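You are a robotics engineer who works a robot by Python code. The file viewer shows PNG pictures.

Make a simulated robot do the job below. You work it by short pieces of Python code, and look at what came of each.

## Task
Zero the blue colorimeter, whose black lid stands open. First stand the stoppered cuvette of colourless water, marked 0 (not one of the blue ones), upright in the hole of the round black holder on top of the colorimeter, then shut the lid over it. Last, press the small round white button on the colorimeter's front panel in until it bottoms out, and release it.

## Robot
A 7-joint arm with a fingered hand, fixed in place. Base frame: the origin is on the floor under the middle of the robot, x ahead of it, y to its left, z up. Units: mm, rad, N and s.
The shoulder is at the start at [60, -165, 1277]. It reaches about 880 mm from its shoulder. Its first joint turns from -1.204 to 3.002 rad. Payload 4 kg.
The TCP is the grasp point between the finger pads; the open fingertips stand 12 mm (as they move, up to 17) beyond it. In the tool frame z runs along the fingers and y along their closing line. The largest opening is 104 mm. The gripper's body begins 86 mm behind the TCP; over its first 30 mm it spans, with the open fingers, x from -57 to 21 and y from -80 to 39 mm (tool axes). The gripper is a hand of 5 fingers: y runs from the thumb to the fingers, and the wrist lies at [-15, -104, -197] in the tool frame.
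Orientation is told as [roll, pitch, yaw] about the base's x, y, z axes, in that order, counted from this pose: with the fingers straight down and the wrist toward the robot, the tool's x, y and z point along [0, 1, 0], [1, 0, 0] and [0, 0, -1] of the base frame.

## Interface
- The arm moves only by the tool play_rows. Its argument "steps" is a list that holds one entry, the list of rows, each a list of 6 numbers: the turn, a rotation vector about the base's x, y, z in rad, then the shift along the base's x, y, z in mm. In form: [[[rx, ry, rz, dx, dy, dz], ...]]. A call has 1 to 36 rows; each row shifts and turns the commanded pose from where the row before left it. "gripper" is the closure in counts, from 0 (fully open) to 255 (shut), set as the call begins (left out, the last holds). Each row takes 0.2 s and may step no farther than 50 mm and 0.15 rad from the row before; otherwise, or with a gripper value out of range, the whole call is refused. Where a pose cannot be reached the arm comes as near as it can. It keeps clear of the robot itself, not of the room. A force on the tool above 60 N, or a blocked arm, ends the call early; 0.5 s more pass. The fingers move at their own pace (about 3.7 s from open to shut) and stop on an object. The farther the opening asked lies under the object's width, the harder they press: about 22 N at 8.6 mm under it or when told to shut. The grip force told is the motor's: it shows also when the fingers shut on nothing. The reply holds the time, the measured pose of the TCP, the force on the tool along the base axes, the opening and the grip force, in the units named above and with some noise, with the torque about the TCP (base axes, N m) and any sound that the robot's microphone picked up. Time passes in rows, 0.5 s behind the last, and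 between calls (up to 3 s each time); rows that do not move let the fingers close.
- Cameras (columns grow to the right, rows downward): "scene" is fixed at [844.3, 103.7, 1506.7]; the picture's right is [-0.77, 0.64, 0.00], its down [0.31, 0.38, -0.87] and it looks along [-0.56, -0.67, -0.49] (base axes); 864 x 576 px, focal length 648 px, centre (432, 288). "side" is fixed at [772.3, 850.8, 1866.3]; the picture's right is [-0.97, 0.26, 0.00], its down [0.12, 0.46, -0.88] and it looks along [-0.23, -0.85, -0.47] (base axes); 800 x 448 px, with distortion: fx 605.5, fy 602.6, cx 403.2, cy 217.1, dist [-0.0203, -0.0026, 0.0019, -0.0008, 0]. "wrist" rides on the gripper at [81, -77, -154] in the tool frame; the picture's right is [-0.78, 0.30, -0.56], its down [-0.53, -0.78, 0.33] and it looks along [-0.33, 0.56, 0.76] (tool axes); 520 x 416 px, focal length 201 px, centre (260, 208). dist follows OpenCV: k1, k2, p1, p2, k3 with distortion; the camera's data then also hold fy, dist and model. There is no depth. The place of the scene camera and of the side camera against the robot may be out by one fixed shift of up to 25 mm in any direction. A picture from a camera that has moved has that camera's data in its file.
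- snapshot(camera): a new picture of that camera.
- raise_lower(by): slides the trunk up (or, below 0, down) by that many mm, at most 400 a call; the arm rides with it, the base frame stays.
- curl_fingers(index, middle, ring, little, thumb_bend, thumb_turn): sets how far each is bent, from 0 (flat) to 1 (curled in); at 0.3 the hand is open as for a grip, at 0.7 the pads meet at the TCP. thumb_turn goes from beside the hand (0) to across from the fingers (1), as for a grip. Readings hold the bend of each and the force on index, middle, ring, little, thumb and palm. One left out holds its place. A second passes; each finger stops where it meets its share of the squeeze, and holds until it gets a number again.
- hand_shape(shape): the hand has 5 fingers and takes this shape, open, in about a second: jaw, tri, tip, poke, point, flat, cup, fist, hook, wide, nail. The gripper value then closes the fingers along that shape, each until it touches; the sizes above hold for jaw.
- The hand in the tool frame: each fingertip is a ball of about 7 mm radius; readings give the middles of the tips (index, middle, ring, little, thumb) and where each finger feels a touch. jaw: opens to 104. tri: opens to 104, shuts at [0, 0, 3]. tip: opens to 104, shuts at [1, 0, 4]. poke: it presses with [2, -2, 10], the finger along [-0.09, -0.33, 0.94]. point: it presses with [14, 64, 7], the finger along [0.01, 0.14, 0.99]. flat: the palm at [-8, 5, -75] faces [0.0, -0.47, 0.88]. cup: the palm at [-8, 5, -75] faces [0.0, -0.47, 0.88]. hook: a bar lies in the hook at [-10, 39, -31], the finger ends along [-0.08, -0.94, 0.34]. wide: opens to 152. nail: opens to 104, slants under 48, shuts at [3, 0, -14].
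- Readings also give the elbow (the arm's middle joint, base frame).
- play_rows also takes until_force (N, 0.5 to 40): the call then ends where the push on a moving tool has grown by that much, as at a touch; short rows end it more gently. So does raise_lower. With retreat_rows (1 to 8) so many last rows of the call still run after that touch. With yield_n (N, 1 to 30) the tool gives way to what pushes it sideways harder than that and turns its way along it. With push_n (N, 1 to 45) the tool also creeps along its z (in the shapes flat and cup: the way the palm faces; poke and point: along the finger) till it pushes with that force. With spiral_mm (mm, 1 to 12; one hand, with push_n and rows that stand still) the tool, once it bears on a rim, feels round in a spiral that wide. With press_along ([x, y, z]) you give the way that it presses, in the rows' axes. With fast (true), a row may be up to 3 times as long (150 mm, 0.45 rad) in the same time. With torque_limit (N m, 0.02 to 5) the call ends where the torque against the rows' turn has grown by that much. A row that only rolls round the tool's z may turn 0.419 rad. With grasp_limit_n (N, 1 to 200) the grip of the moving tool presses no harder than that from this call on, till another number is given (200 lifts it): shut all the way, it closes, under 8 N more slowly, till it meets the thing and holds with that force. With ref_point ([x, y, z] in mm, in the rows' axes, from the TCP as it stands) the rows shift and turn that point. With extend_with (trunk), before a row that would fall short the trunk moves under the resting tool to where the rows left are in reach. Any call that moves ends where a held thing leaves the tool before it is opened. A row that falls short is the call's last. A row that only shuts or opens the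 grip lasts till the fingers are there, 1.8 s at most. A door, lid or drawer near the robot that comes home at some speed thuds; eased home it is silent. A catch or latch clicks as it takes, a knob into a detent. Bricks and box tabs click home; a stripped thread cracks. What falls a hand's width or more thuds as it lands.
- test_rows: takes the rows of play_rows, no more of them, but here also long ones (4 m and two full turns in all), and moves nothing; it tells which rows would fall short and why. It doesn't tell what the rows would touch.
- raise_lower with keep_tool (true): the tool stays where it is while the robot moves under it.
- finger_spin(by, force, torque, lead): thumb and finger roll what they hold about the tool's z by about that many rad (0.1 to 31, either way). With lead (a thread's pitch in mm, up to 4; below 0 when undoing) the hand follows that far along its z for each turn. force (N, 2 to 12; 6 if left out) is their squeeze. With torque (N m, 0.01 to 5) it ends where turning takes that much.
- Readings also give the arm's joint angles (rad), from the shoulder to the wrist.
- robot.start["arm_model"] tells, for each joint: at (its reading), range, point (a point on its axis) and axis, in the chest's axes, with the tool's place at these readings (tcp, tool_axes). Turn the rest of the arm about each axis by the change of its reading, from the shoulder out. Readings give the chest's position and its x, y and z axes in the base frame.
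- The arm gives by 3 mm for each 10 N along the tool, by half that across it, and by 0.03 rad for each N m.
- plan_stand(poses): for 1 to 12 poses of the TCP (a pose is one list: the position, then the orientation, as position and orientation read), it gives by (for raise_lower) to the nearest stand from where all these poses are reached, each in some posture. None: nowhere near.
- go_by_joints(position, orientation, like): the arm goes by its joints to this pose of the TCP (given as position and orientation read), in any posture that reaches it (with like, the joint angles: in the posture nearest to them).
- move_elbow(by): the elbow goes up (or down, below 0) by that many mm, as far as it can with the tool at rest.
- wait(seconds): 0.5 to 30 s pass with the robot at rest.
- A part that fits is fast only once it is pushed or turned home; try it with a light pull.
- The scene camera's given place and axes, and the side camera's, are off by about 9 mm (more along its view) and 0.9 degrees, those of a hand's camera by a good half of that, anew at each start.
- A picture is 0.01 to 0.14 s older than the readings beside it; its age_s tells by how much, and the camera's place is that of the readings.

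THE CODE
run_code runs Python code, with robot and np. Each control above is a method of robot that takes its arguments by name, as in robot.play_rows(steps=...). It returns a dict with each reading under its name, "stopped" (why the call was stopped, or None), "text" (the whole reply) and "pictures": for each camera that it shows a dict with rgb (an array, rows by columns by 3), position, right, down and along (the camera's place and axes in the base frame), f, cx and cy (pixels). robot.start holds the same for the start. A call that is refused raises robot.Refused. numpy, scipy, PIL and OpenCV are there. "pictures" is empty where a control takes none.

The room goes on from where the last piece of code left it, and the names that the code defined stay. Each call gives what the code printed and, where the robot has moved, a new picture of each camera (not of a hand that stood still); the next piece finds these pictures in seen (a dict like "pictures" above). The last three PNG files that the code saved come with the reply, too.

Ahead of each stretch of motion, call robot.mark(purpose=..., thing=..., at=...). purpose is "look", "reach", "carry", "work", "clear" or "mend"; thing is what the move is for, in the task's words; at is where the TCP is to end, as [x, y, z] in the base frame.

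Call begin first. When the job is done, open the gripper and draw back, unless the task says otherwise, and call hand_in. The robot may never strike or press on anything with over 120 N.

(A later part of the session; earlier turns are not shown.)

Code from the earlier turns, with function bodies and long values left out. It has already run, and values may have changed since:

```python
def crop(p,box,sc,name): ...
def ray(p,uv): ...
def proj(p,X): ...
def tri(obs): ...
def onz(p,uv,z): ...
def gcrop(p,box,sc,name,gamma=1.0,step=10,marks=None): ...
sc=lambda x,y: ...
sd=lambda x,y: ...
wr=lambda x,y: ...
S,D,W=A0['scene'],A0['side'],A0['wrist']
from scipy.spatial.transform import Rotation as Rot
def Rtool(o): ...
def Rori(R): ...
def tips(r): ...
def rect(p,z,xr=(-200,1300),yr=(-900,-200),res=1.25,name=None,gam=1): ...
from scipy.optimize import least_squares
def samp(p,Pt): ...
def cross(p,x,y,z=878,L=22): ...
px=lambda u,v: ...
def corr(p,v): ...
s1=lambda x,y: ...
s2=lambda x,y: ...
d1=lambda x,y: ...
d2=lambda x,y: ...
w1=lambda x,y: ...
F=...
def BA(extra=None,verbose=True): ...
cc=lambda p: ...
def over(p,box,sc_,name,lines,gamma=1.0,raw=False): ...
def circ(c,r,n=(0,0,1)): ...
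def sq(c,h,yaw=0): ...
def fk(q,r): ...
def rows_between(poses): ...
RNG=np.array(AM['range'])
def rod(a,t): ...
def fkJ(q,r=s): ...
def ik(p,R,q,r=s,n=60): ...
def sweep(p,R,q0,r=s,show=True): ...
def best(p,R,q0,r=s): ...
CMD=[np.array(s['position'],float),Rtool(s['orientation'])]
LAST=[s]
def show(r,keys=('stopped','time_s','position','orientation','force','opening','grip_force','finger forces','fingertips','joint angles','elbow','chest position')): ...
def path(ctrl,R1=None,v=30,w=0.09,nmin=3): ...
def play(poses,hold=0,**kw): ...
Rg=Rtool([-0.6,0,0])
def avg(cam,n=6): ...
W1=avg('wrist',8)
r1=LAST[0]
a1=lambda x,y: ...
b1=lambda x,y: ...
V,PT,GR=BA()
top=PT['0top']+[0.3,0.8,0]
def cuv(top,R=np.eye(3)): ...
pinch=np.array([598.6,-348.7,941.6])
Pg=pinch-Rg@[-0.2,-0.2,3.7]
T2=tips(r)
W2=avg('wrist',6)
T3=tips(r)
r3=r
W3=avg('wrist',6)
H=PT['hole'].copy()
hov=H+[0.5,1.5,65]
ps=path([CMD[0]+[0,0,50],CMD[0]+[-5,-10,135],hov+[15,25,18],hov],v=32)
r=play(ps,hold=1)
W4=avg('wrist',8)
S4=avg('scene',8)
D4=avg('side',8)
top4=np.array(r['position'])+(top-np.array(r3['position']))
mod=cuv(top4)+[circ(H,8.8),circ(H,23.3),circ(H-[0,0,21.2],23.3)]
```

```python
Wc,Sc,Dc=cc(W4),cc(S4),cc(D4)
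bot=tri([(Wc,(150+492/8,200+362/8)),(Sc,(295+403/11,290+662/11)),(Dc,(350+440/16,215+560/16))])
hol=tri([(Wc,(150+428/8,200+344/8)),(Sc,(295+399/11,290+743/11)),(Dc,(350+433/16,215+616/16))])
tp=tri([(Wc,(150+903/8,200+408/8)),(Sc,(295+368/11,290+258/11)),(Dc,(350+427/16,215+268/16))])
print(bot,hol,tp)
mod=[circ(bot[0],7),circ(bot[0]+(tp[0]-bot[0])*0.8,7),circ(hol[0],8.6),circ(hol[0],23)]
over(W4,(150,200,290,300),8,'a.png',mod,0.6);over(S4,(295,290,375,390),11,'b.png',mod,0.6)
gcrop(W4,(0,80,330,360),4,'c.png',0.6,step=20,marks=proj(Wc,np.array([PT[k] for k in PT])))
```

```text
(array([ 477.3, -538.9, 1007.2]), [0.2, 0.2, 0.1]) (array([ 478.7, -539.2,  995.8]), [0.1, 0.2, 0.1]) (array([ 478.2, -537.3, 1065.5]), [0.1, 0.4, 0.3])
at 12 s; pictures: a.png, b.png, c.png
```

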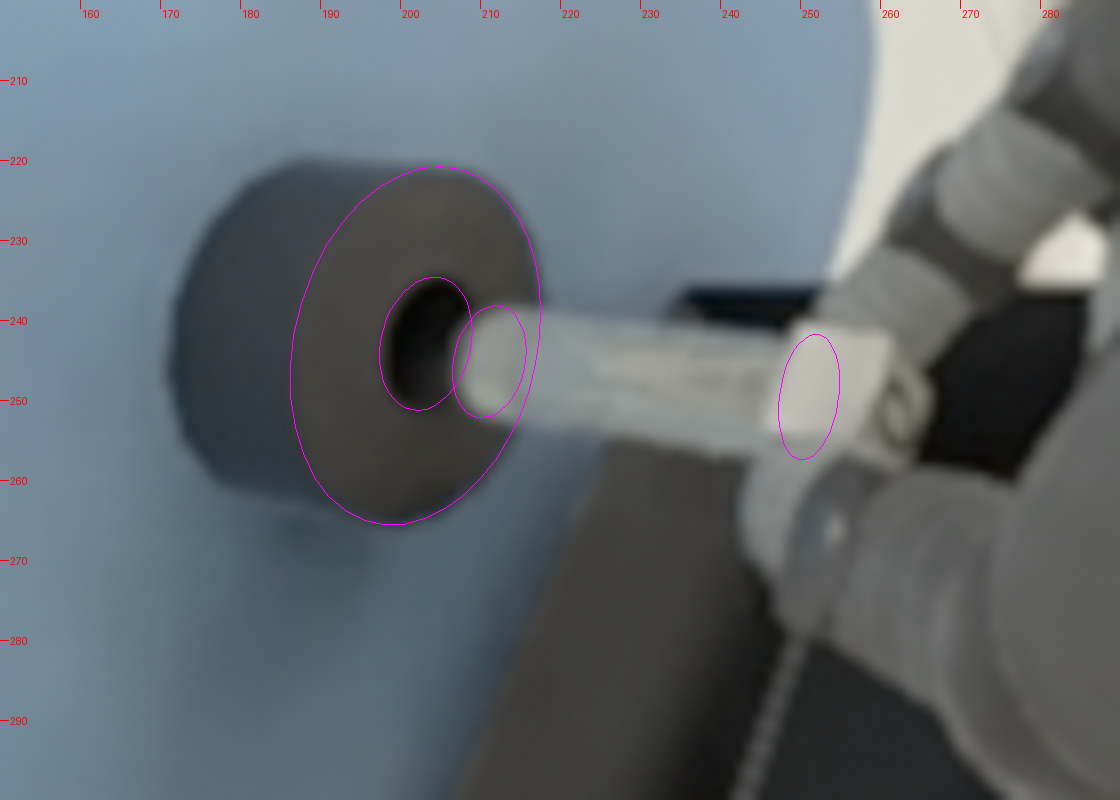

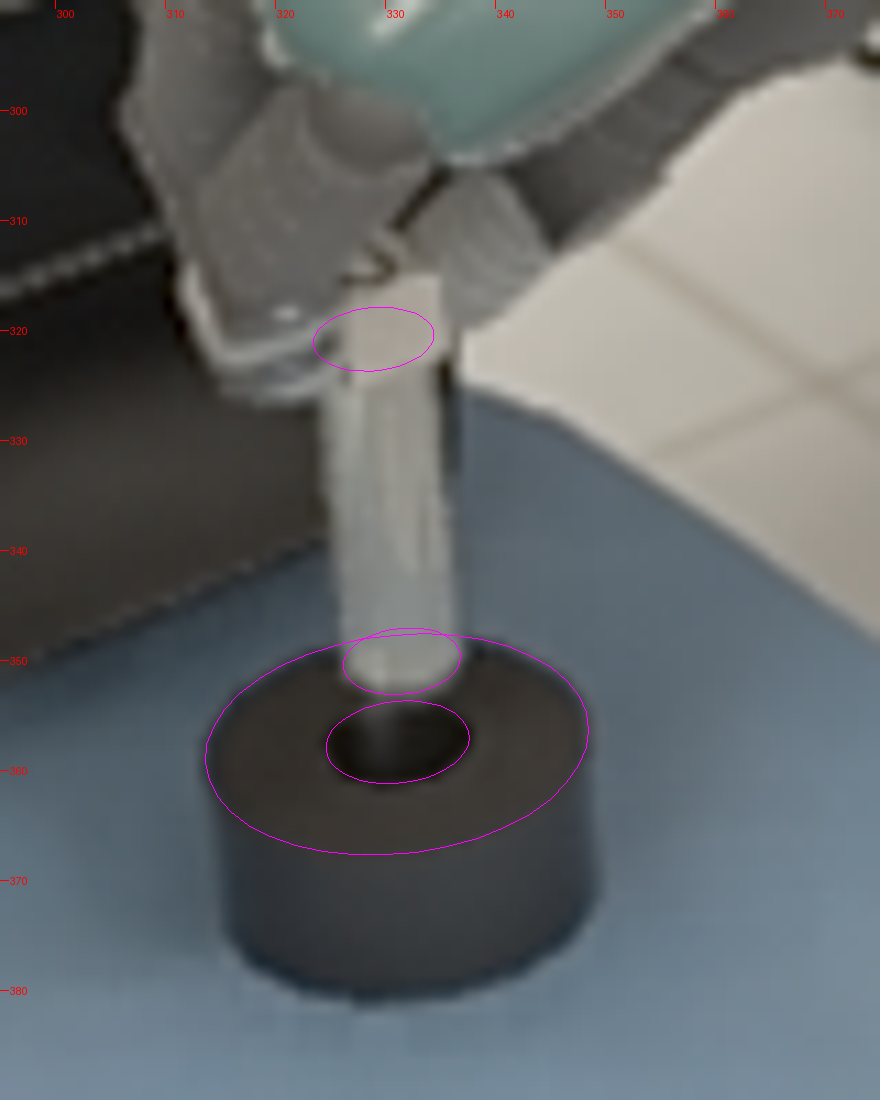

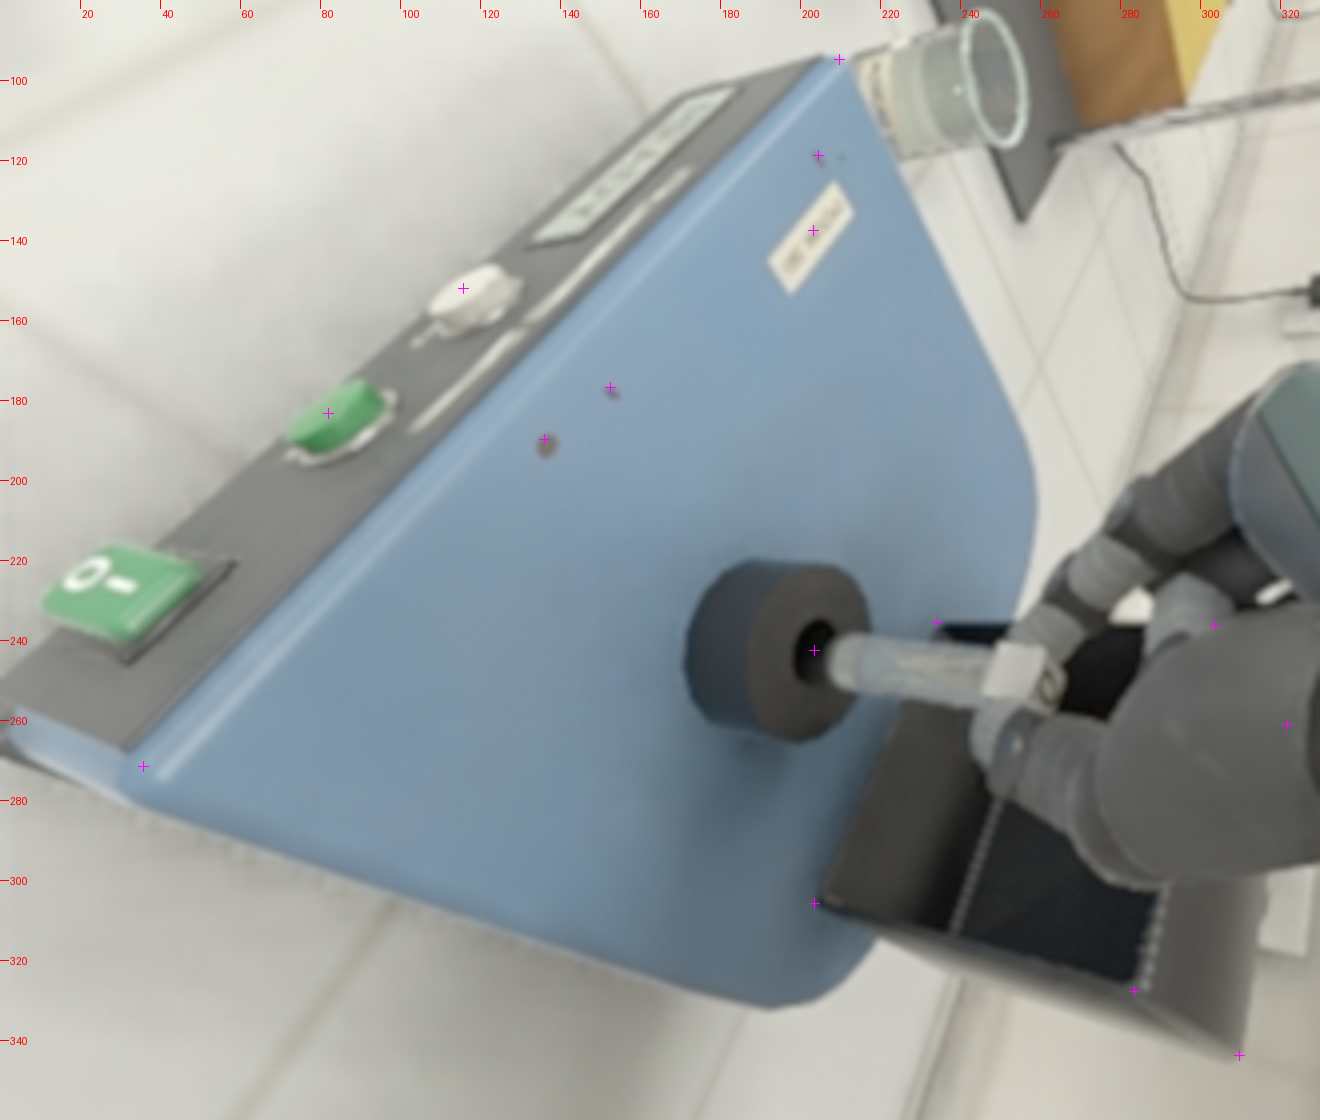

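```python
robot.mark(purpose='carry',thing='cuvette marked 0 into the hole of the round black holder',at=[480.2,-538.2,1030.0])
rows=[[0,0,0,0.8,-0.3,-1.5],[0,0,0,0.5,-0.2,-3]]+[[0,0,0,0,0,-3]]*3+[[0,0,0,-0.03,-0.05,-3]]*5+[[0,0,0,0,0,-1.0]]*8
r=robot.play_rows(steps=[rows],until_force=2.5);LAST[0]=r;show(r);r5=r
W5=avg('wrist',6);S5=avg('scene',6)
mod=[circ(hol[0],8.6),circ(hol[0],23)]
over(W5,(170,200,310,300),8,'a.png',mod,0.6);over(S5,(295,290,375,390),11,'b.png',mod,0.6);
```

```text
stopped stopped in row 18: the force on the tool changed by as much as was asked; the commanded pose now lies on the row's line, as far along as the tool got
time_s 16.2
position [480.9, -538.6, 1028.9]
orientation [-0.599, -0.002, 0.001]
force [0.0, 0.2, 0.2]
opening 8.1
grip_force 9.0
finger forces [8.8, 0.0, 0.0, 0.0, 9.1, 0.1]
fingertips [[0.9, 10.7, 3.4], [-8.0, -2.3, -59.0], [-25.7, -4.3, -64.8], [-36.4, -5.2, -70.9], [0.7, -11.8, 2.3]]
joint angles [0.878, 1.602, -1.122, 1.881, -2.478, 0.937, -2.672]
elbow [67.7, -501.5, 1279.0]
chest position [2.0, -5.7, 1278.3]
  * touch [[1.4, 7.0, 3.6], None, None, None, [1.2, -6.2, 2.6]]
  * joints allow a turn about the tool's z of [0.524, -0.175]
  * stopped in row 18 the force on the tool changed by as much as was asked; the commanded pose now lies on the row's line, as far along as the tool got
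at 16 s; pictures: scene, wrist, side, a.png, b.png
```

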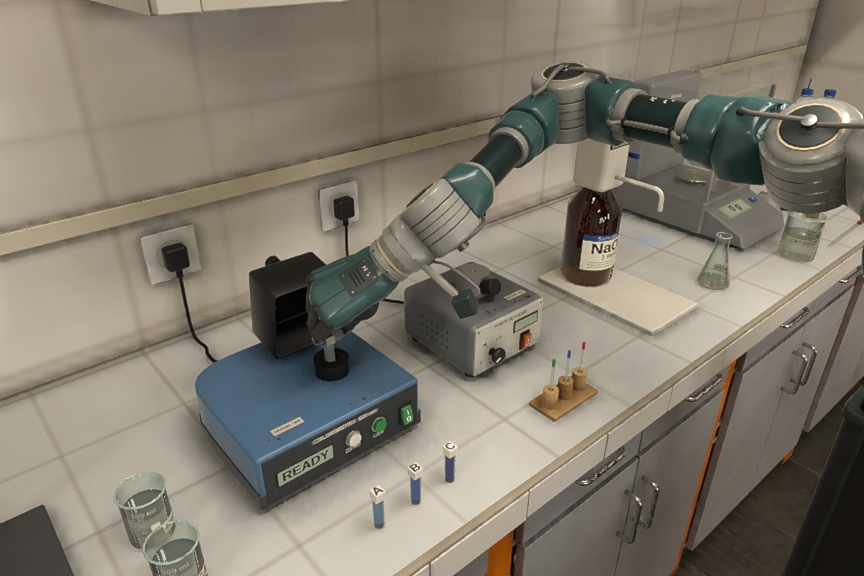

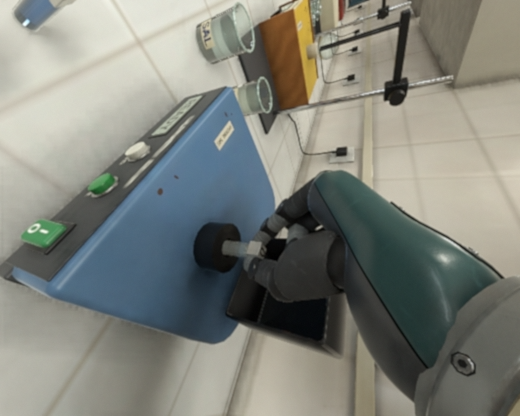

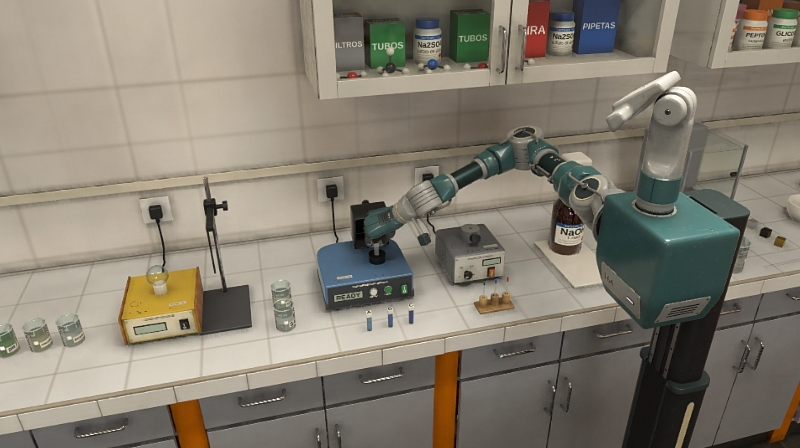

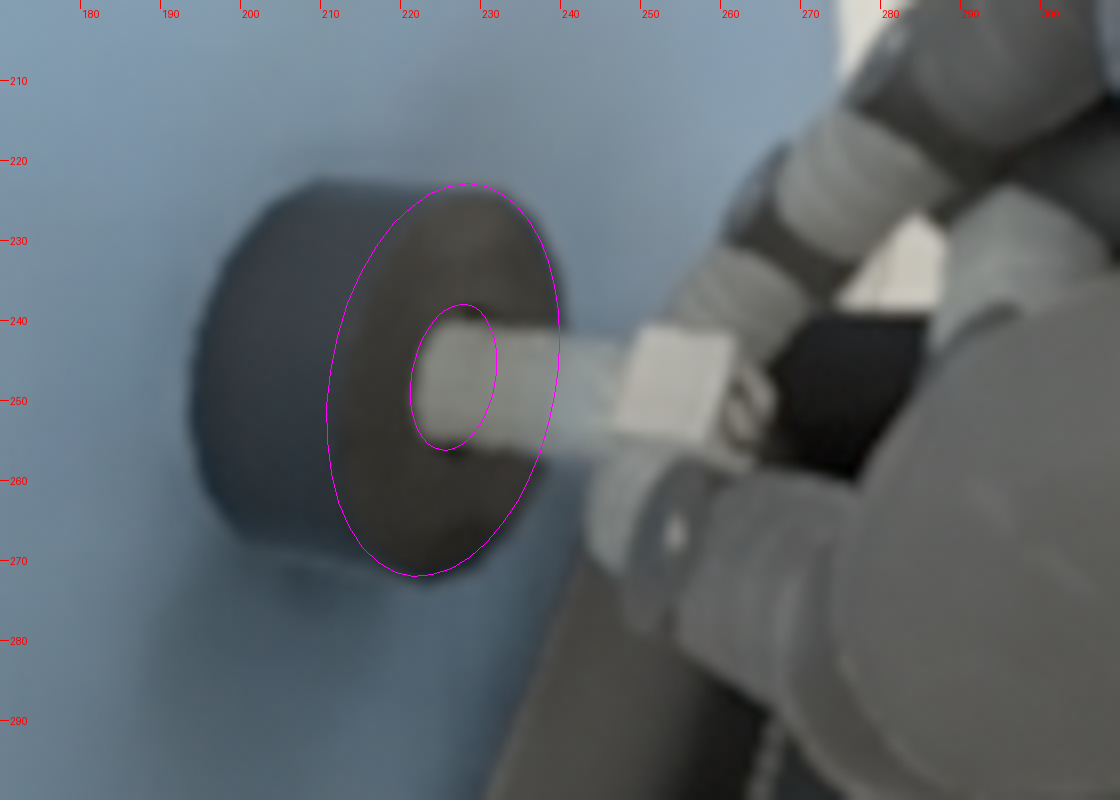

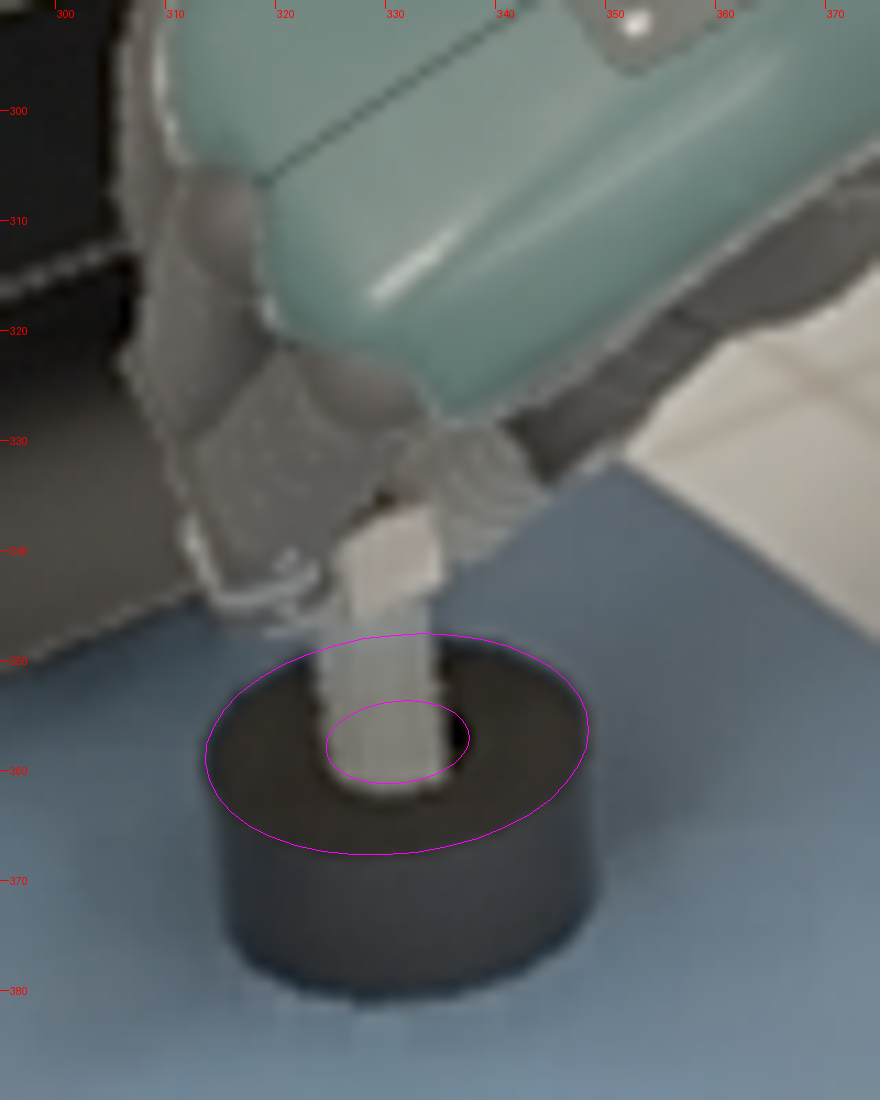

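```python
c4=lambda x,y:(x/4,80+y/4)
F['hole'].append((W4,(150+428/8,200+344/8)));F['spot1'].append((W4,c4(546,445)));F['spot2'].append((W4,c4(612,393)));F['spot3'].append((W4,c4(820,160)));F['label'].append((W4,c4(811,238)))
F['lidBR'].append((W4,c4(817,903)));F['lidBL'].append((W4,c4(940,624)));F['lidTR'].append((W4,c4(1148,994)));F['lidbackR'].append((W4,c4(1243,1064)))
V,PT,GR=BA()
gcrop(S,(258,248,292,274),30,'a.png',0.5,step=5);gcrop(W,(340,315,366,341),30,'b.png',0.5,step=5);gcrop(D,(355,194,378,212),36,'c.png',0.5,step=5)
p5=np.array(r5['position'])
for dz in (0,115):
  for o in ([-0.45,0,0],[-0.6,0,0],[-0.7,0,0],[-0.45,0,-0.15],[-0.6,0,-0.15],[-0.45,0,-0.3],[-0.6,0,-0.3]):
    Rk=Rtool(o);d=np.array([0,0,dz])
    sq_=[(p5,Rg),(p5+[0,0,115.1]-d,Rg),([480,-660,1135]-d,Rk),([480,-670,1090]-d,Rk),([480,-605,1106]-d,Rk),([480,-513,1066]-d,Rk)]
    print(dz,o,robot.test_rows(steps=[rows_between(sq_)])['text'].split('\n')[0][:170])
```

```text
cost 28.89172593974205 264
[[ -6.   -2.   17.7   1.5  13.4   5.5   0.4]
 [  1.2  -4.   -0.8  -1.   -4.5   4.7  -2.5]
 [  2.6  -0.9   8.9   6.2 -10.2  -5.7  -1. ]]
[-1.900e+00 -7.200e+00 -7.000e-01 -2.800e+01 -3.849e+02  8.895e+02
 -1.500e+00  1.642e+02  1.637e+02] [1.6 1.7 0.7 1.6 0.4 0.8]
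0top [ 598.8 -350.1  946.4] [0.6 1.  0.7]
Atop [ 544.  -349.9  946.5] [0.5 0.9 0.7]
Btop [ 489.2 -350.1  946.5] [0.6 0.9 0.7]
Ctop [ 434.6 -350.   946.6] [0.7 1.  0.8]
white [ 510.4 -443.   937. ] [0.6 1.2 0.9]
green [ 470.3 -443.9  936.7] [0.6 1.2 0.9]
label [ 581.  -480.3  974.1] [0.6 0.9 0.6]
spot1 [ 480.5 -463.1  974.5] [0.5 0.8 0.6]
spot2 [ 499.5 -466.1  974.6] [0.5 0.9 0.6]
spot3 [ 599.7 -467.   974.2] [0.6 0.9 0.6]
cornerL [ 633.5 -453.6  971.4] [1.1 2.3 2.1]
cornerR [ 404.2 -452.9  971.4] [1.9 2.7 2.1]
hole [ 478.7 -539.2  996. ] [0.6 1.  0.8]
lidTL [ 526.9 -582.3 1086.9] [1.4 2.6 1.1]
lidTR [ 431.7 -583.6 1086.8] [0.7 1.8 1. ]
lidBL [ 526.3 -603.2  981.3] [0.8 1.7 1. ]
lidBR [ 430.7 -603.8  981.3] [0.8 1.6 1. ]
lidbackL [ 528.  -648.3 1097.4] [1.4 2.9 1.1]
lidbackR [ 431.  -649.7 1097.4] [0.8 2.1 1. ]
scene [0.1 0.2]
scene [-0.   0.6]
side [ 0.2 -0.1]
side [-0.2  0.1]
wrist [0.4 1. ]
wrist [ 0.4 -0.1]
wrist [0.8 0.7]
0 [-0.45, 0, 0] every row is in reach
0 [-0.6, 0, 0] every row is in reach
0 [-0.7, 0, 0] every row is in reach
0 [-0.45, 0, -0.15] every row is in reach
0 [-0.6, 0, -0.15] every row is in reach
0 [-0.45, 0, -0.3] every row is in reach
0 [-0.6, 0, -0.3] every row is in reach
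115 [-0.45, 0, 0] every row is in reach
115 [-0.6, 0, 0] every row is in reach
115 [-0.7, 0, 0] every row is in reach
115 [-0.45, 0, -0.15] every row is in reach
115 [-0.6, 0, -0.15] every row is in reach
115 [-0.45, 0, -0.3] every row is in reach
115 [-0.6, 0, -0.3] every row is in reach
at 16 s; pictures: scene, wrist, side, a.png, b.png, c.png
```

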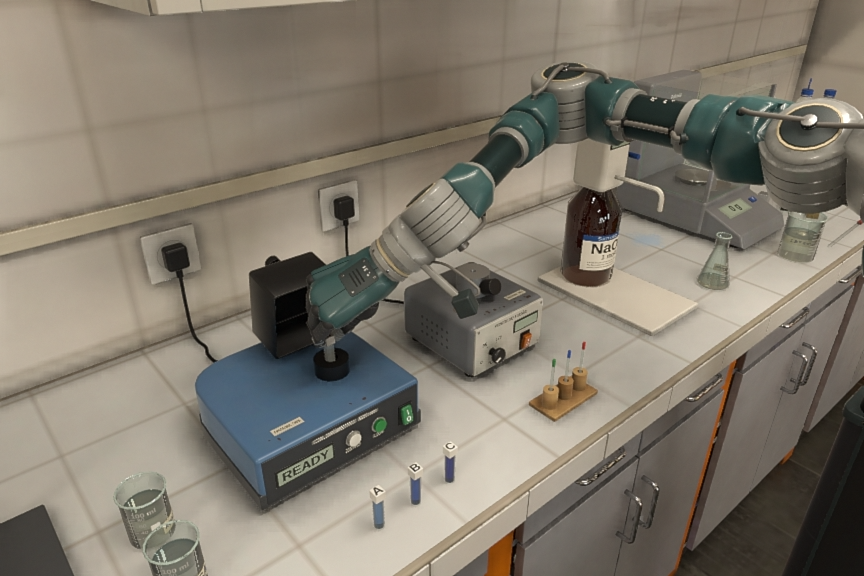

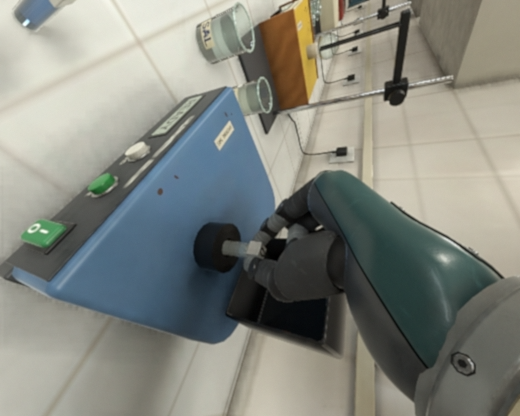

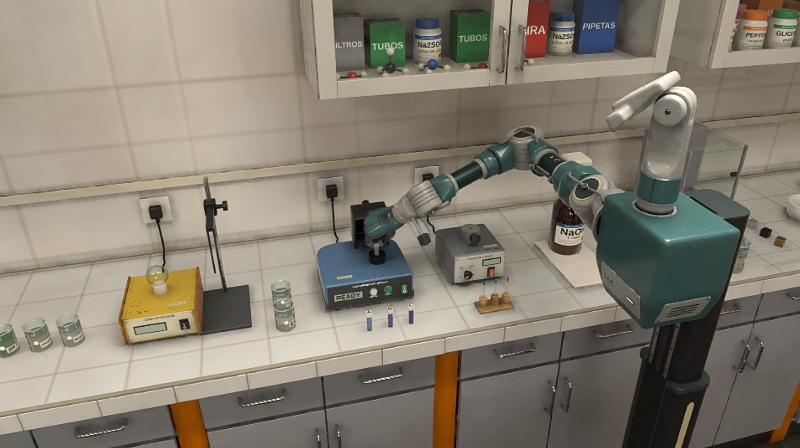

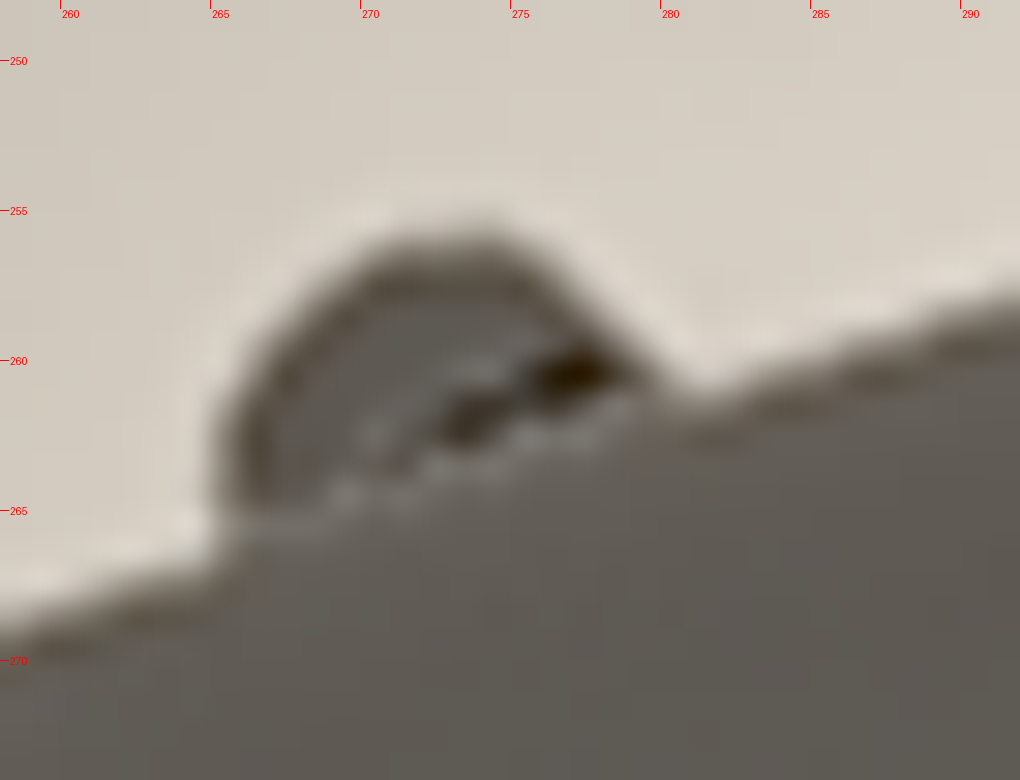

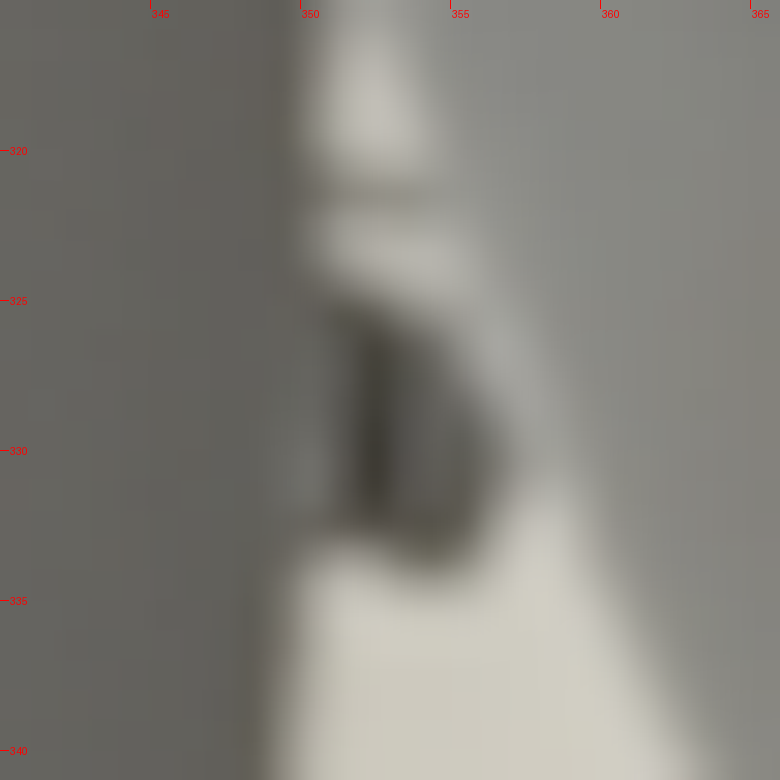

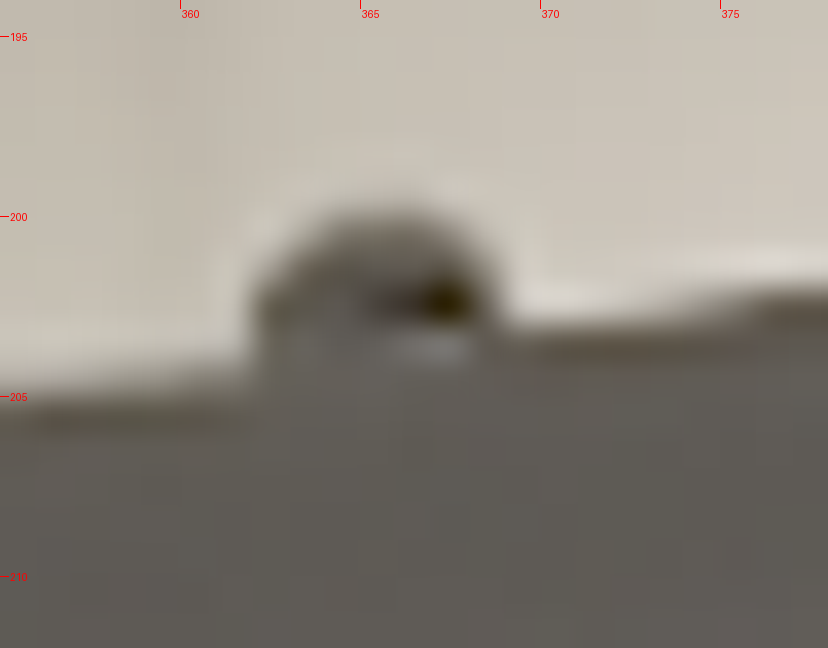

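```python
print('cupboard',tri([(cc(S),(152,14)),(cc(D),(320,98))]))
TL=(PT['lidTL']+PT['lidTR'])/2;BL=(PT['lidBL']+PT['lidBR'])/2;edge=(PT['lidbackL']+PT['lidbackR'])/2
th=np.arctan2((TL-BL)[2],(TL-BL)[1]);print(np.degrees(th),np.linalg.norm(TL-BL),np.linalg.norm(edge-TL),np.degrees(np.arctan2(-(edge-TL)[1],(edge-TL)[2])))
th=np.radians(80);e1=np.array([0,np.cos(th),np.sin(th)]);e2=np.array([0,-np.sin(th),np.cos(th)])
sil=[(S,[(258+x/30,248+y/30) for x,y in [(213,500),(218,420),(262,338),(340,265),(400,237),(490,228),(560,272),(640,345)]]),
(W,[(340+x/30,315+y/30) for x,y in [(380,300),(450,345),(510,440),(495,525),(440,575),(370,562)]]),
(D,[(355+x/36,194+y/36) for x,y in [(250,330),(275,262),(340,218),(410,208),(470,243),(503,300)]])]
from scipy.spatial import ConvexHull
def kn(x):
    xx,a,h,rr,t=x;c=edge-a*e1;c[0]=xx
    return [circ(c+h*e2,rr,e2),circ(c+(h-t)*e2,rr,e2)]
def rs(x):
    out=[(x[0]-479)/0.7,(x[4]-10)/4]
    for p,uvs in sil:
        E=ConvexHull(proj(cc(p),np.vstack(kn(x)))).equations
        out+=[(E[:,:2]@u+E[:,2]).max()/0.4 for u in np.array(uvs)]
    return out
o=least_squares(rs,[479,14,25,9.5,10]);print(o.x,o.cost,np.sqrt(np.diag(np.linalg.inv(o.jac.T@o.jac))));KP=o.x
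K=edge-KP[1]*e1+(KP[2]-4.5)*e2;K[0]=KP[0];print(K)
q5=r5['joint angles']
for o_ in ([-0.45,0,0],[-0.6,0,0],[-0.5,0,-0.15],[-0.6,0,-0.15],[-0.5,0,-0.3]):
    print(o_);o2=sweep(K+[0,2,3],Rtool(o_),q5,r5,False)
    for m,j,qq,el in o2[::2]:
        if m>-0.2: print('   ',round(m,2),j,qq.round(2),el.round())
```

```text
cupboard (array([ 593.4, -634.7, 1420.3]), [0.8, 0.8])
78.97665200716672 107.56773635951754 66.89296268168836 80.89214792827742
[478.63953611  19.045767    30.57894599   9.52491097  10.00002378] 10.665096660289407 [0.27237463 0.60690434 0.71082567 0.30824809 4.        ]
[ 478.63953611 -677.98405641 1083.21119757]
[-0.45, 0, 0]
[-0.6, 0, 0]
    0.28 2 [-0.48  2.28 -0.54  1.46 -2.57  0.04 -1.87] [ 174. -430. 1460.]
    0.3 2 [-0.47  2.27 -0.53  1.46 -2.3   0.05 -2.16] [ 170. -433. 1458.]
    0.33 2 [-0.44  2.24 -0.51  1.46 -2.04  0.08 -2.46] [ 162. -439. 1454.]
    0.25 7 [-0.36  2.15 -0.46  1.46 -1.86  0.18 -2.75] [ 140. -455. 1439.]
    0.04 7 [-0.19  1.97 -0.38  1.46 -1.87  0.38 -2.96] [ 103. -482. 1399.]
    -0.11 7 [ 0.03  1.79 -0.37  1.46 -1.95  0.57 -3.11] [  76. -499. 1347.]
    -0.19 7 [ 0.33  1.69 -0.52  1.46 -2.02  0.68 -3.2 ] [  67. -505. 1312.]
[-0.5, 0, -0.15]
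    0.0 7 [-0.51  2.3  -0.51  1.41 -1.25  0.11 -3.  ] [ 182. -427. 1460.]
    0.13 7 [-0.42  2.19 -0.42  1.41 -1.53  0.24 -2.87] [ 154. -449. 1443.]
    0.1 7 [-0.28  2.   -0.3   1.41 -1.73  0.45 -2.91] [ 116. -478. 1403.]
    -0.0 7 [-0.12  1.8  -0.2   1.41 -1.89  0.66 -3.  ] [  88. -498. 1348.]
    -0.09 7 [ 0.09  1.64 -0.22  1.41 -2.01  0.82 -3.1 ] [  77. -506. 1300.]
    -0.12 7 [ 0.39  1.6  -0.46  1.41 -2.05  0.86 -3.12] [  76. -506. 1286.]
    -0.13 7 [ 0.68  1.59 -0.73  1.41 -2.06  0.87 -3.13] [  76. -506. 1282.]
    -0.14 7 [ 1.11  1.58 -1.15  1.41 -2.06  0.88 -3.14] [  76. -506. 1279.]
    -0.14 7 [ 1.39  1.58 -1.43  1.41 -2.06  0.88 -3.14] [  76. -506. 1278.]
    -0.14 7 [ 1.68  1.58 -1.71  1.41 -2.07  0.89 -3.14] [  76. -506. 1277.]
    -0.14 7 [ 1.96  1.58 -1.99  1.41 -2.07  0.89 -3.15] [  76. -506. 1276.]
    -0.15 7 [ 2.25  1.59 -2.27  1.41 -2.07  0.9  -3.15] [  76. -506. 1274.]
    -0.15 7 [ 2.54  1.59 -2.55  1.41 -2.08  0.9  -3.15] [  76. -506. 1271.]
[-0.6, 0, -0.15]
    0.19 2 [-0.57  2.37 -0.54  1.47 -2.36  0.11 -1.86] [ 203. -410. 1468.]
    0.25 2 [-0.53  2.32 -0.5   1.47 -2.13  0.17 -2.17] [ 187. -423. 1462.]
    0.37 2 [-0.43  2.2  -0.41  1.47 -2.    0.3  -2.46] [ 157. -447. 1445.]
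    0.32 7 [-0.3   2.01 -0.3   1.47 -2.    0.49 -2.68] [ 119. -477. 1405.]
    0.13 7 [-0.14  1.8  -0.2   1.47 -2.09  0.69 -2.87] [  90. -498. 1349.]
    0.0 7 [ 0.08  1.65 -0.23  1.47 -2.17  0.83 -3.  ] [  78. -506. 1301.]
    -0.03 7 [ 0.38  1.6  -0.47  1.47 -2.2   0.87 -3.04] [  76. -506. 1286.]
    -0.04 7 [ 0.67  1.59 -0.75  1.47 -2.21  0.88 -3.05] [  75. -506. 1282.]
    -0.05 7 [ 1.1   1.59 -1.17  1.47 -2.21  0.89 -3.05] [  75. -506. 1279.]
    -0.06 7 [ 1.38  1.58 -1.45  1.47 -2.21  0.89 -3.06] [  75. -506. 1278.]
    -0.06 7 [ 1.67  1.58 -1.73  1.47 -2.22  0.9  -3.06] [  75. -506. 1276.]
    -0.06 7 [ 1.95  1.59 -2.01  1.47 -2.22  0.9  -3.06] [  75. -506. 1275.]
    -0.07 7 [ 2.24  1.59 -2.29  1.47 -2.22  0.91 -3.07] [  75. -506. 1273.]
    -0.07 7 [ 2.53  1.6  -2.56  1.47 -2.23  0.91 -3.08] [  75. -506. 1270.]
[-0.5, 0, -0.3]
    -0.18 7 [ 0.23  1.27  0.1   1.41 -2.43  1.22 -3.18] [ 102. -491. 1185.]
    -0.04 7 [ 0.24  1.44 -0.12  1.41 -2.28  1.09 -3.04] [  90. -503. 1237.]
    0.02 7 [ 0.45  1.51 -0.42  1.41 -2.22  1.03 -2.98] [  88. -505. 1261.]
    0.04 7 [ 0.71  1.53 -0.71  1.41 -2.2   1.01 -2.97] [  88. -505. 1268.]
    0.05 7 [ 1.13  1.54 -1.15  1.41 -2.19  1.   -2.95] [  88. -506. 1273.]
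    0.05 7 [ 1.4   1.54 -1.43  1.41 -2.18  0.99 -2.95] [  88. -506. 1276.]
    0.06 7 [ 1.68  1.54 -1.72  1.41 -2.18  0.98 -2.94] [  89. -506. 1278.]
    0.07 7 [ 1.96  1.54 -2.01  1.41 -2.17  0.98 -2.94] [  89. -506. 1281.]
    0.07 7 [ 2.24  1.54 -2.3   1.41 -2.16  0.97 -2.93] [  89. -505. 1284.]
    -0.02 3 [ 2.51  1.52 -2.59  1.41 -2.15  0.95 -2.92] [  89. -505. 1289.]
at 16 s; pictures: none, as the robot has not moved
```

```python
rU=dict(r5);rU['chest position']=np.array(r5['chest position'])+[0,0,115]
for o_ in ([-0.6,0,0],[-0.6,0,-0.1],[-0.55,0,-0.15],[-0.65,0,-0.1]):
    print(o_);o2=sweep(K+[0,2,3],Rtool(o_),q5,rU,False)
    for m,j,qq,el in o2[::3]:
        if m>-0.1: print('   ',round(m,2),j,qq.round(2),el.round())
fd=np.array([-0.09,-0.33,0.94]);fd/=np.linalg.norm(fd)
def Rpoke(al,tw,az=0):
    d=np.array([np.sin(az)*np.cos(al),-np.cos(az)*np.cos(al),-np.sin(al)]);Rb=Rtool([-(np.pi/2-al),0,0]);a=Rb@fd
    v=np.cross(a,d);Ra=Rot.from_rotvec(v/np.linalg.norm(v)*np.arccos(a@d)).as_matrix()
    return Rot.from_rotvec(d*tw).as_matrix()@Ra@Rb
B=PT['white']
for al in (0.55,0.7):
  for az in (0,0.25):
    for tw in (-0.4,0,0.4,0.8,1.2,1.57):
        R=Rpoke(al,tw,az);p=B-R@[2,-2,10];out=[]
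        for rr in (r5,rU):
            qq,ps_,e=ik(p,R,q5,rr,300);m=np.minimum(qq-RNG[:,0],RNG[:,1]-qq);out.append((round(float(m.min()),2),int(m.argmin())+1))
        print(al,az,tw,Rori(R).round(2),out,'cam',(p+R@[81,-77,-154]).round(),'wr',(p+R@[-15,-104,-197]).round(),'thumb',(p+R@[15,-55,-70]).round())
```

```text
[-0.6, 0, 0]
    -0.01 7 [ 0.26  1.52 -0.62  1.38 -2.28  0.53 -3.01] [  83. -505. 1370.]
    0.02 7 [ 0.67  1.54 -1.05  1.38 -2.28  0.52 -2.98] [  85. -505. 1377.]
    0.04 7 [ 1.22  1.54 -1.63  1.38 -2.28  0.5  -2.96] [  87. -505. 1382.]
    0.06 7 [ 1.64  1.54 -2.06  1.38 -2.28  0.49 -2.94] [  89. -505. 1385.]
    0.07 3 [ 2.05  1.52 -2.5   1.38 -2.28  0.47 -2.91] [  92. -505. 1391.]
[-0.6, 0, -0.1]
    -0.04 7 [-0.02  1.37 -0.15  1.39 -2.41  0.73 -3.04] [  78. -499. 1323.]
    0.1 7 [ 0.28  1.48 -0.6   1.39 -2.38  0.65 -2.9 ] [  87. -504. 1359.]
    0.15 7 [ 0.68  1.51 -1.04  1.39 -2.37  0.62 -2.85] [  91. -505. 1370.]
    0.19 7 [ 1.23  1.52 -1.63  1.39 -2.37  0.6  -2.81] [  95. -505. 1379.]
    0.22 7 [ 1.64  1.51 -2.06  1.39 -2.36  0.58 -2.78] [  98. -505. 1386.]
    0.06 3 [ 2.03  1.49 -2.51  1.39 -2.36  0.55 -2.73] [ 103. -504. 1396.]
[-0.55, 0, -0.15]
    -0.06 7 [ 0.02  1.34 -0.13  1.36 -2.38  0.79 -3.06] [  81. -497. 1314.]
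    0.09 7 [ 0.3   1.47 -0.58  1.36 -2.32  0.68 -2.91] [  89. -503. 1354.]
    0.14 7 [ 0.69  1.5  -1.03  1.36 -2.31  0.65 -2.86] [  94. -504. 1368.]
    0.18 7 [ 1.23  1.51 -1.62  1.36 -2.3   0.62 -2.82] [  98. -504. 1379.]
    0.22 7 [ 1.64  1.5  -2.06  1.36 -2.29  0.6  -2.78] [ 101. -504. 1386.]
    0.06 3 [ 2.03  1.48 -2.5   1.36 -2.28  0.57 -2.73] [ 107. -503. 1398.]
[-0.65, 0, -0.1]
    0.0 7 [-0.02  1.37 -0.15  1.41 -2.5   0.75 -3.  ] [  78. -498. 1320.]
    0.16 7 [ 0.28  1.48 -0.6   1.41 -2.47  0.67 -2.84] [  87. -504. 1357.]
    0.22 7 [ 0.68  1.51 -1.05  1.41 -2.47  0.64 -2.79] [  92. -504. 1369.]
    0.26 7 [ 1.22  1.52 -1.63  1.41 -2.47  0.62 -2.74] [  96. -505. 1378.]
    0.3 7 [ 1.63  1.51 -2.07  1.41 -2.47  0.61 -2.7 ] [  99. -504. 1386.]
    0.05 3 [ 2.02  1.48 -2.51  1.41 -2.47  0.58 -2.65] [ 104. -504. 1397.]
0.55 0 -0.4 [-0.83  0.13  0.49] [(-0.03, 5), (-0.35, 5)] cam [ 369. -321.  999.] wr [ 372. -357. 1102.] thumb [ 437. -405.  988.]
0.55 0 0 [-0.95 -0.19  0.28] [(-0.57, 5), (-0.8, 5)] cam [ 384. -293.  953.] wr [ 346. -325. 1049.] thumb [ 434. -389.  962.]
0.55 0 0.4 [-1.02 -0.52  0.09] [(-0.86, 5), (-1.0, 5)] cam [ 420. -270.  915.] wr [ 346. -290.  992.] thumb [ 442. -374.  937.]
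0.55 0 0.8 [-1.02 -0.86 -0.12] [(-1.01, 5), (-1.06, 5)] cam [ 469. -256.  893.] wr [ 372. -258.  940.] thumb [ 462. -362.  917.]
0.55 0 1.2 [-0.82 -1.19 -0.51] [(-1.06, 5), (-1.05, 5)] cam [ 525. -253.  888.] wr [ 419. -234.  900.] thumb [ 489. -354.  905.]
0.55 0 1.57 [ 0.16 -1.36 -1.64] [(-1.05, 5), (-1.0, 5)] cam [ 575. -261.  901.] wr [ 476. -221.  880.] thumb [ 517. -353.  902.]
0.55 0.25 -0.4 [-0.87  0.03  0.67] [(-0.32, 5), (-0.75, 5)] cam [ 343. -350.  984.] wr [ 343. -387. 1086.] thumb [ 427. -420.  980.]
0.55 0.25 0 [-0.98 -0.29  0.47] [(-0.89, 5), (-1.13, 5)] cam [ 358. -319.  940.] wr [ 316. -360. 1032.] thumb [ 423. -405.  954.]
0.55 0.25 0.4 [-1.03 -0.63  0.28] [(-1.09, 5), (-1.23, 5)] cam [ 392. -289.  907.] wr [ 316. -324.  975.] thumb [ 431. -388.  930.]
0.55 0.25 0.8 [-0.99 -0.97  0.04] [(-1.16, 5), (-1.22, 5)] cam [ 440. -265.  889.] wr [ 340. -287.  926.] thumb [ 450. -372.  912.]
0.55 0.25 1.2 [-0.63 -1.27 -0.49] [(-1.15, 5), (-1.15, 5)] cam [ 495. -252.  891.] wr [ 386. -253.  892.] thumb [ 476. -359.  903.]
0.55 0.25 1.57 [ 0.6  -1.32 -1.88] [(-1.09, 5), (-1.05, 5)] cam [ 544. -251.  908.] wr [ 442. -230.  878.] thumb [ 504. -352.  904.]
0.7 0 -0.4 [-0.69  0.06  0.5 ] [(0.11, 5), (-0.26, 5)] cam [ 369. -332. 1017.] wr [ 372. -382. 1113.] thumb [ 437. -413.  993.]
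0.7 0 0 [-0.81 -0.23  0.25] [(-0.49, 5), (-0.75, 5)] cam [ 384. -297.  975.] wr [ 346. -343. 1066.] thumb [ 434. -394.  970.]
0.7 0 0.4 [-0.85 -0.53  0.01] [(-0.75, 5), (-0.91, 5)] cam [ 420. -268.  942.] wr [ 346. -300. 1015.] thumb [ 442. -375.  947.]
0.7 0 0.8 [-0.79 -0.83 -0.29] [(-0.88, 5), (-0.97, 5)] cam [ 469. -251.  921.] wr [ 372. -260.  968.] thumb [ 462. -360.  929.]
0.7 0 1.2 [-0.53 -1.1  -0.77] [(-0.93, 5), (-0.95, 5)] cam [ 525. -248.  917.] wr [ 419. -230.  932.] thumb [ 489. -350.  918.]
0.7 0 1.57 [ 0.13 -1.21 -1.61] [(-0.93, 5), (-0.9, 5)] cam [ 575. -257.  928.] wr [ 476. -215.  914.] thumb [ 517. -349.  916.]
0.7 0.25 -0.4 [-0.75 -0.05  0.65] [(-0.21, 5), (-0.75, 5)] cam [ 346. -356. 1000.] wr [ 345. -408. 1095.] thumb [ 428. -426.  984.]
0.7 0.25 0 [-0.83 -0.34  0.41] [(-0.83, 5), (-1.09, 5)] cam [ 360. -318.  961.] wr [ 319. -371. 1046.] thumb [ 424. -406.  961.]
0.7 0.25 0.4 [-0.84 -0.65  0.15] [(-0.98, 5), (-1.14, 5)] cam [ 395. -284.  932.] wr [ 318. -328.  995.] thumb [ 432. -386.  940.]
0.7 0.25 0.8 [-0.73 -0.94 -0.19] [(-1.03, 5), (-1.11, 5)] cam [ 443. -259.  917.] wr [ 343. -284.  952.] thumb [ 451. -368.  924.]
0.7 0.25 1.2 [-0.3  -1.17 -0.82] [(-1.01, 5), (-1.04, 5)] cam [ 498. -247.  920.] wr [ 390. -246.  922.] thumb [ 477. -354.  917.]
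0.7 0.25 1.57 [ 0.44 -1.18 -1.75] [(-0.96, 5), (-0.95, 5)] cam [ 547. -250.  937.] wr [ 445. -222.  911.] thumb [ 505. -348.  918.]
at 16 s; pictures: none, as the robot has not moved
```

```python
dT=tri([(cc(S),s2(122,172)),(cc(W1),b1(690,266)),(cc(W4),c4(603,235)),(cc(D),d2(521,286))])
dB=tri([(cc(S),s2(132,262)),(cc(W1),b1(614,241)),(cc(W4),c4(528,246)),(cc(D),d2(526,359))])
print(dT,dB,np.degrees(np.arctan2(dB[0][1]-dT[0][1],dT[0][2]-dB[0][2])))
for al in (0.6,0.75):
  for az in (0,-0.2,-0.4):
    for tw in (-0.2,-0.5,-0.8,-1.1):
        R=Rpoke(al,tw,az);p=B-R@[2,-2,10];out=[]
        for rr in (r5,rU):
            qq,ps_,e=ik(p,R,q5,rr,300);m=np.minimum(qq-RNG[:,0],RNG[:,1]-qq);out.append((round(float(m.min()),2),int(m.argmin())+1))
        print(al,az,tw,Rori(R).round(2),out,'cam',(p+R@[81,-77,-154]).round(),'wr',(p+R@[-15,-104,-197]).round(),'little',(p+R@[-50,30,-45]).round())
```

```text
(array([ 541.5, -448.8,  944.8]), [1.7, 0.6, 3.5, 1.4]) (array([ 540.3, -448.4,  922.2]), [0.3, 0.5, 0.3, 0.1]) 1.0139787227853925
0.6 0 -0.2 [-0.85 -0.04  0.38] [(-0.31, 5), (-0.6, 5)] cam [ 374. -308.  982.] wr [ 356. -349. 1081.] little [ 534. -426. 1014.]
0.6 0 -0.5 [-0.74  0.18  0.56] [(-0.01, 7), (-0.13, 5)] cam [ 369. -332. 1017.] wr [ 382. -373. 1117.] little [ 549. -420. 1006.]
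0.6 0 -0.8 [-0.58  0.37  0.77] [(-0.6, 7), (-0.46, 7)] cam [ 376. -356. 1051.] wr [ 420. -391. 1144.] little [ 560. -413.  995.]
0.6 0 -1.1 [-0.37  0.53  1.03] [(-1.01, 7), (-1.0, 7)] cam [ 395. -377. 1082.] wr [ 466. -403. 1161.] little [ 567. -404.  981.]
0.6 -0.2 -0.2 [-0.82  0.03  0.24] [(-0.12, 5), (-0.36, 5)] cam [ 398. -291.  994.] wr [ 384. -330. 1094.] little [ 543. -430. 1011.]
0.6 -0.2 -0.5 [-0.69  0.25  0.43] [(-0.03, 7), (0.06, 5)] cam [ 393. -315. 1029.] wr [ 409. -358. 1127.] little [ 558. -427. 1002.]
0.6 -0.2 -0.8 [-0.52  0.43  0.66] [(-0.52, 7), (-0.42, 7)] cam [ 400. -340. 1063.] wr [ 446. -382. 1151.] little [ 569. -421.  990.]
0.6 -0.2 -1.1 [-0.28  0.57  0.94] [(-0.91, 7), (-0.92, 7)] cam [ 418. -364. 1092.] wr [ 491. -400. 1164.] little [ 576. -413.  977.]
0.6 -0.4 -0.2 [-0.78  0.11  0.1 ] [(0.03, 5), (-0.17, 5)] cam [ 426. -279. 1006.] wr [ 414. -318. 1106.] little [ 550. -437. 1009.]
0.6 -0.4 -0.5 [-0.64  0.32  0.3 ] [(-0.02, 7), (0.13, 7)] cam [ 420. -302. 1041.] wr [ 438. -351. 1136.] little [ 564. -436.  999.]
0.6 -0.4 -0.8 [-0.44  0.48  0.55] [(-0.45, 7), (-0.39, 7)] cam [ 426. -329. 1073.] wr [ 473. -380. 1157.] little [ 575. -431.  986.]
0.6 -0.4 -1.1 [-0.18  0.6   0.85] [(-0.83, 7), (-0.86, 7)] cam [ 443. -356. 1101.] wr [ 515. -405. 1165.] little [ 582. -423.  972.]
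0.75 0 -0.2 [-0.71 -0.1   0.37] [(-0.21, 5), (-0.56, 5)] cam [ 374. -317. 1002.] wr [ 356. -371. 1094.] little [ 534. -437. 1015.]
0.75 0 -0.5 [-0.61  0.1   0.57] [(-0.07, 7), (0.01, 5)] cam [ 369. -345. 1032.] wr [ 382. -400. 1125.] little [ 549. -431. 1008.]
0.75 0 -0.8 [-0.47  0.27  0.81] [(-0.74, 7), (-0.68, 7)] cam [ 376. -374. 1063.] wr [ 420. -423. 1149.] little [ 560. -422.  999.]
0.75 0 -1.1 [-0.28  0.4   1.07] [(-1.15, 7), (-1.21, 7)] cam [ 395. -400. 1091.] wr [ 466. -437. 1164.] little [ 567. -411.  987.]
0.75 -0.2 -0.2 [-0.67 -0.01  0.25] [(0.0, 5), (-0.29, 5)] cam [ 396. -303. 1015.] wr [ 380. -357. 1108.] little [ 542. -441. 1013.]
0.75 -0.2 -0.5 [-0.56  0.17  0.47] [(-0.09, 7), (0.11, 7)] cam [ 390. -332. 1046.] wr [ 406. -389. 1136.] little [ 557. -436. 1005.]
0.75 -0.2 -0.8 [-0.4   0.33  0.71] [(-0.65, 7), (-0.61, 7)] cam [ 397. -361. 1075.] wr [ 443. -416. 1157.] little [ 568. -428.  994.]
0.75 -0.2 -1.1 [-0.19  0.44  1.  ] [(-1.04, 7), (-1.12, 7)] cam [ 416. -389. 1101.] wr [ 488. -435. 1167.] little [ 575. -418.  981.]
0.75 -0.4 -0.2 [-0.63  0.07  0.14] [(0.16, 5), (-0.08, 5)] cam [ 419. -294. 1028.] wr [ 406. -348. 1121.] little [ 548. -447. 1010.]
0.75 -0.4 -0.5 [-0.5   0.24  0.37] [(-0.09, 7), (0.05, 7)] cam [ 413. -322. 1059.] wr [ 431. -384. 1146.] little [ 563. -444. 1000.]
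0.75 -0.4 -0.8 [-0.32  0.38  0.63] [(-0.58, 7), (-0.57, 7)] cam [ 419. -353. 1087.] wr [ 466. -416. 1162.] little [ 574. -437.  989.]
0.75 -0.4 -1.1 [-0.09  0.46  0.93] [(-0.97, 7), (-1.05, 7)] cam [ 437. -384. 1110.] wr [ 509. -440. 1168.] little [ 581. -427.  976.]
at 16 s; pictures: none, as the robot has not moved
```

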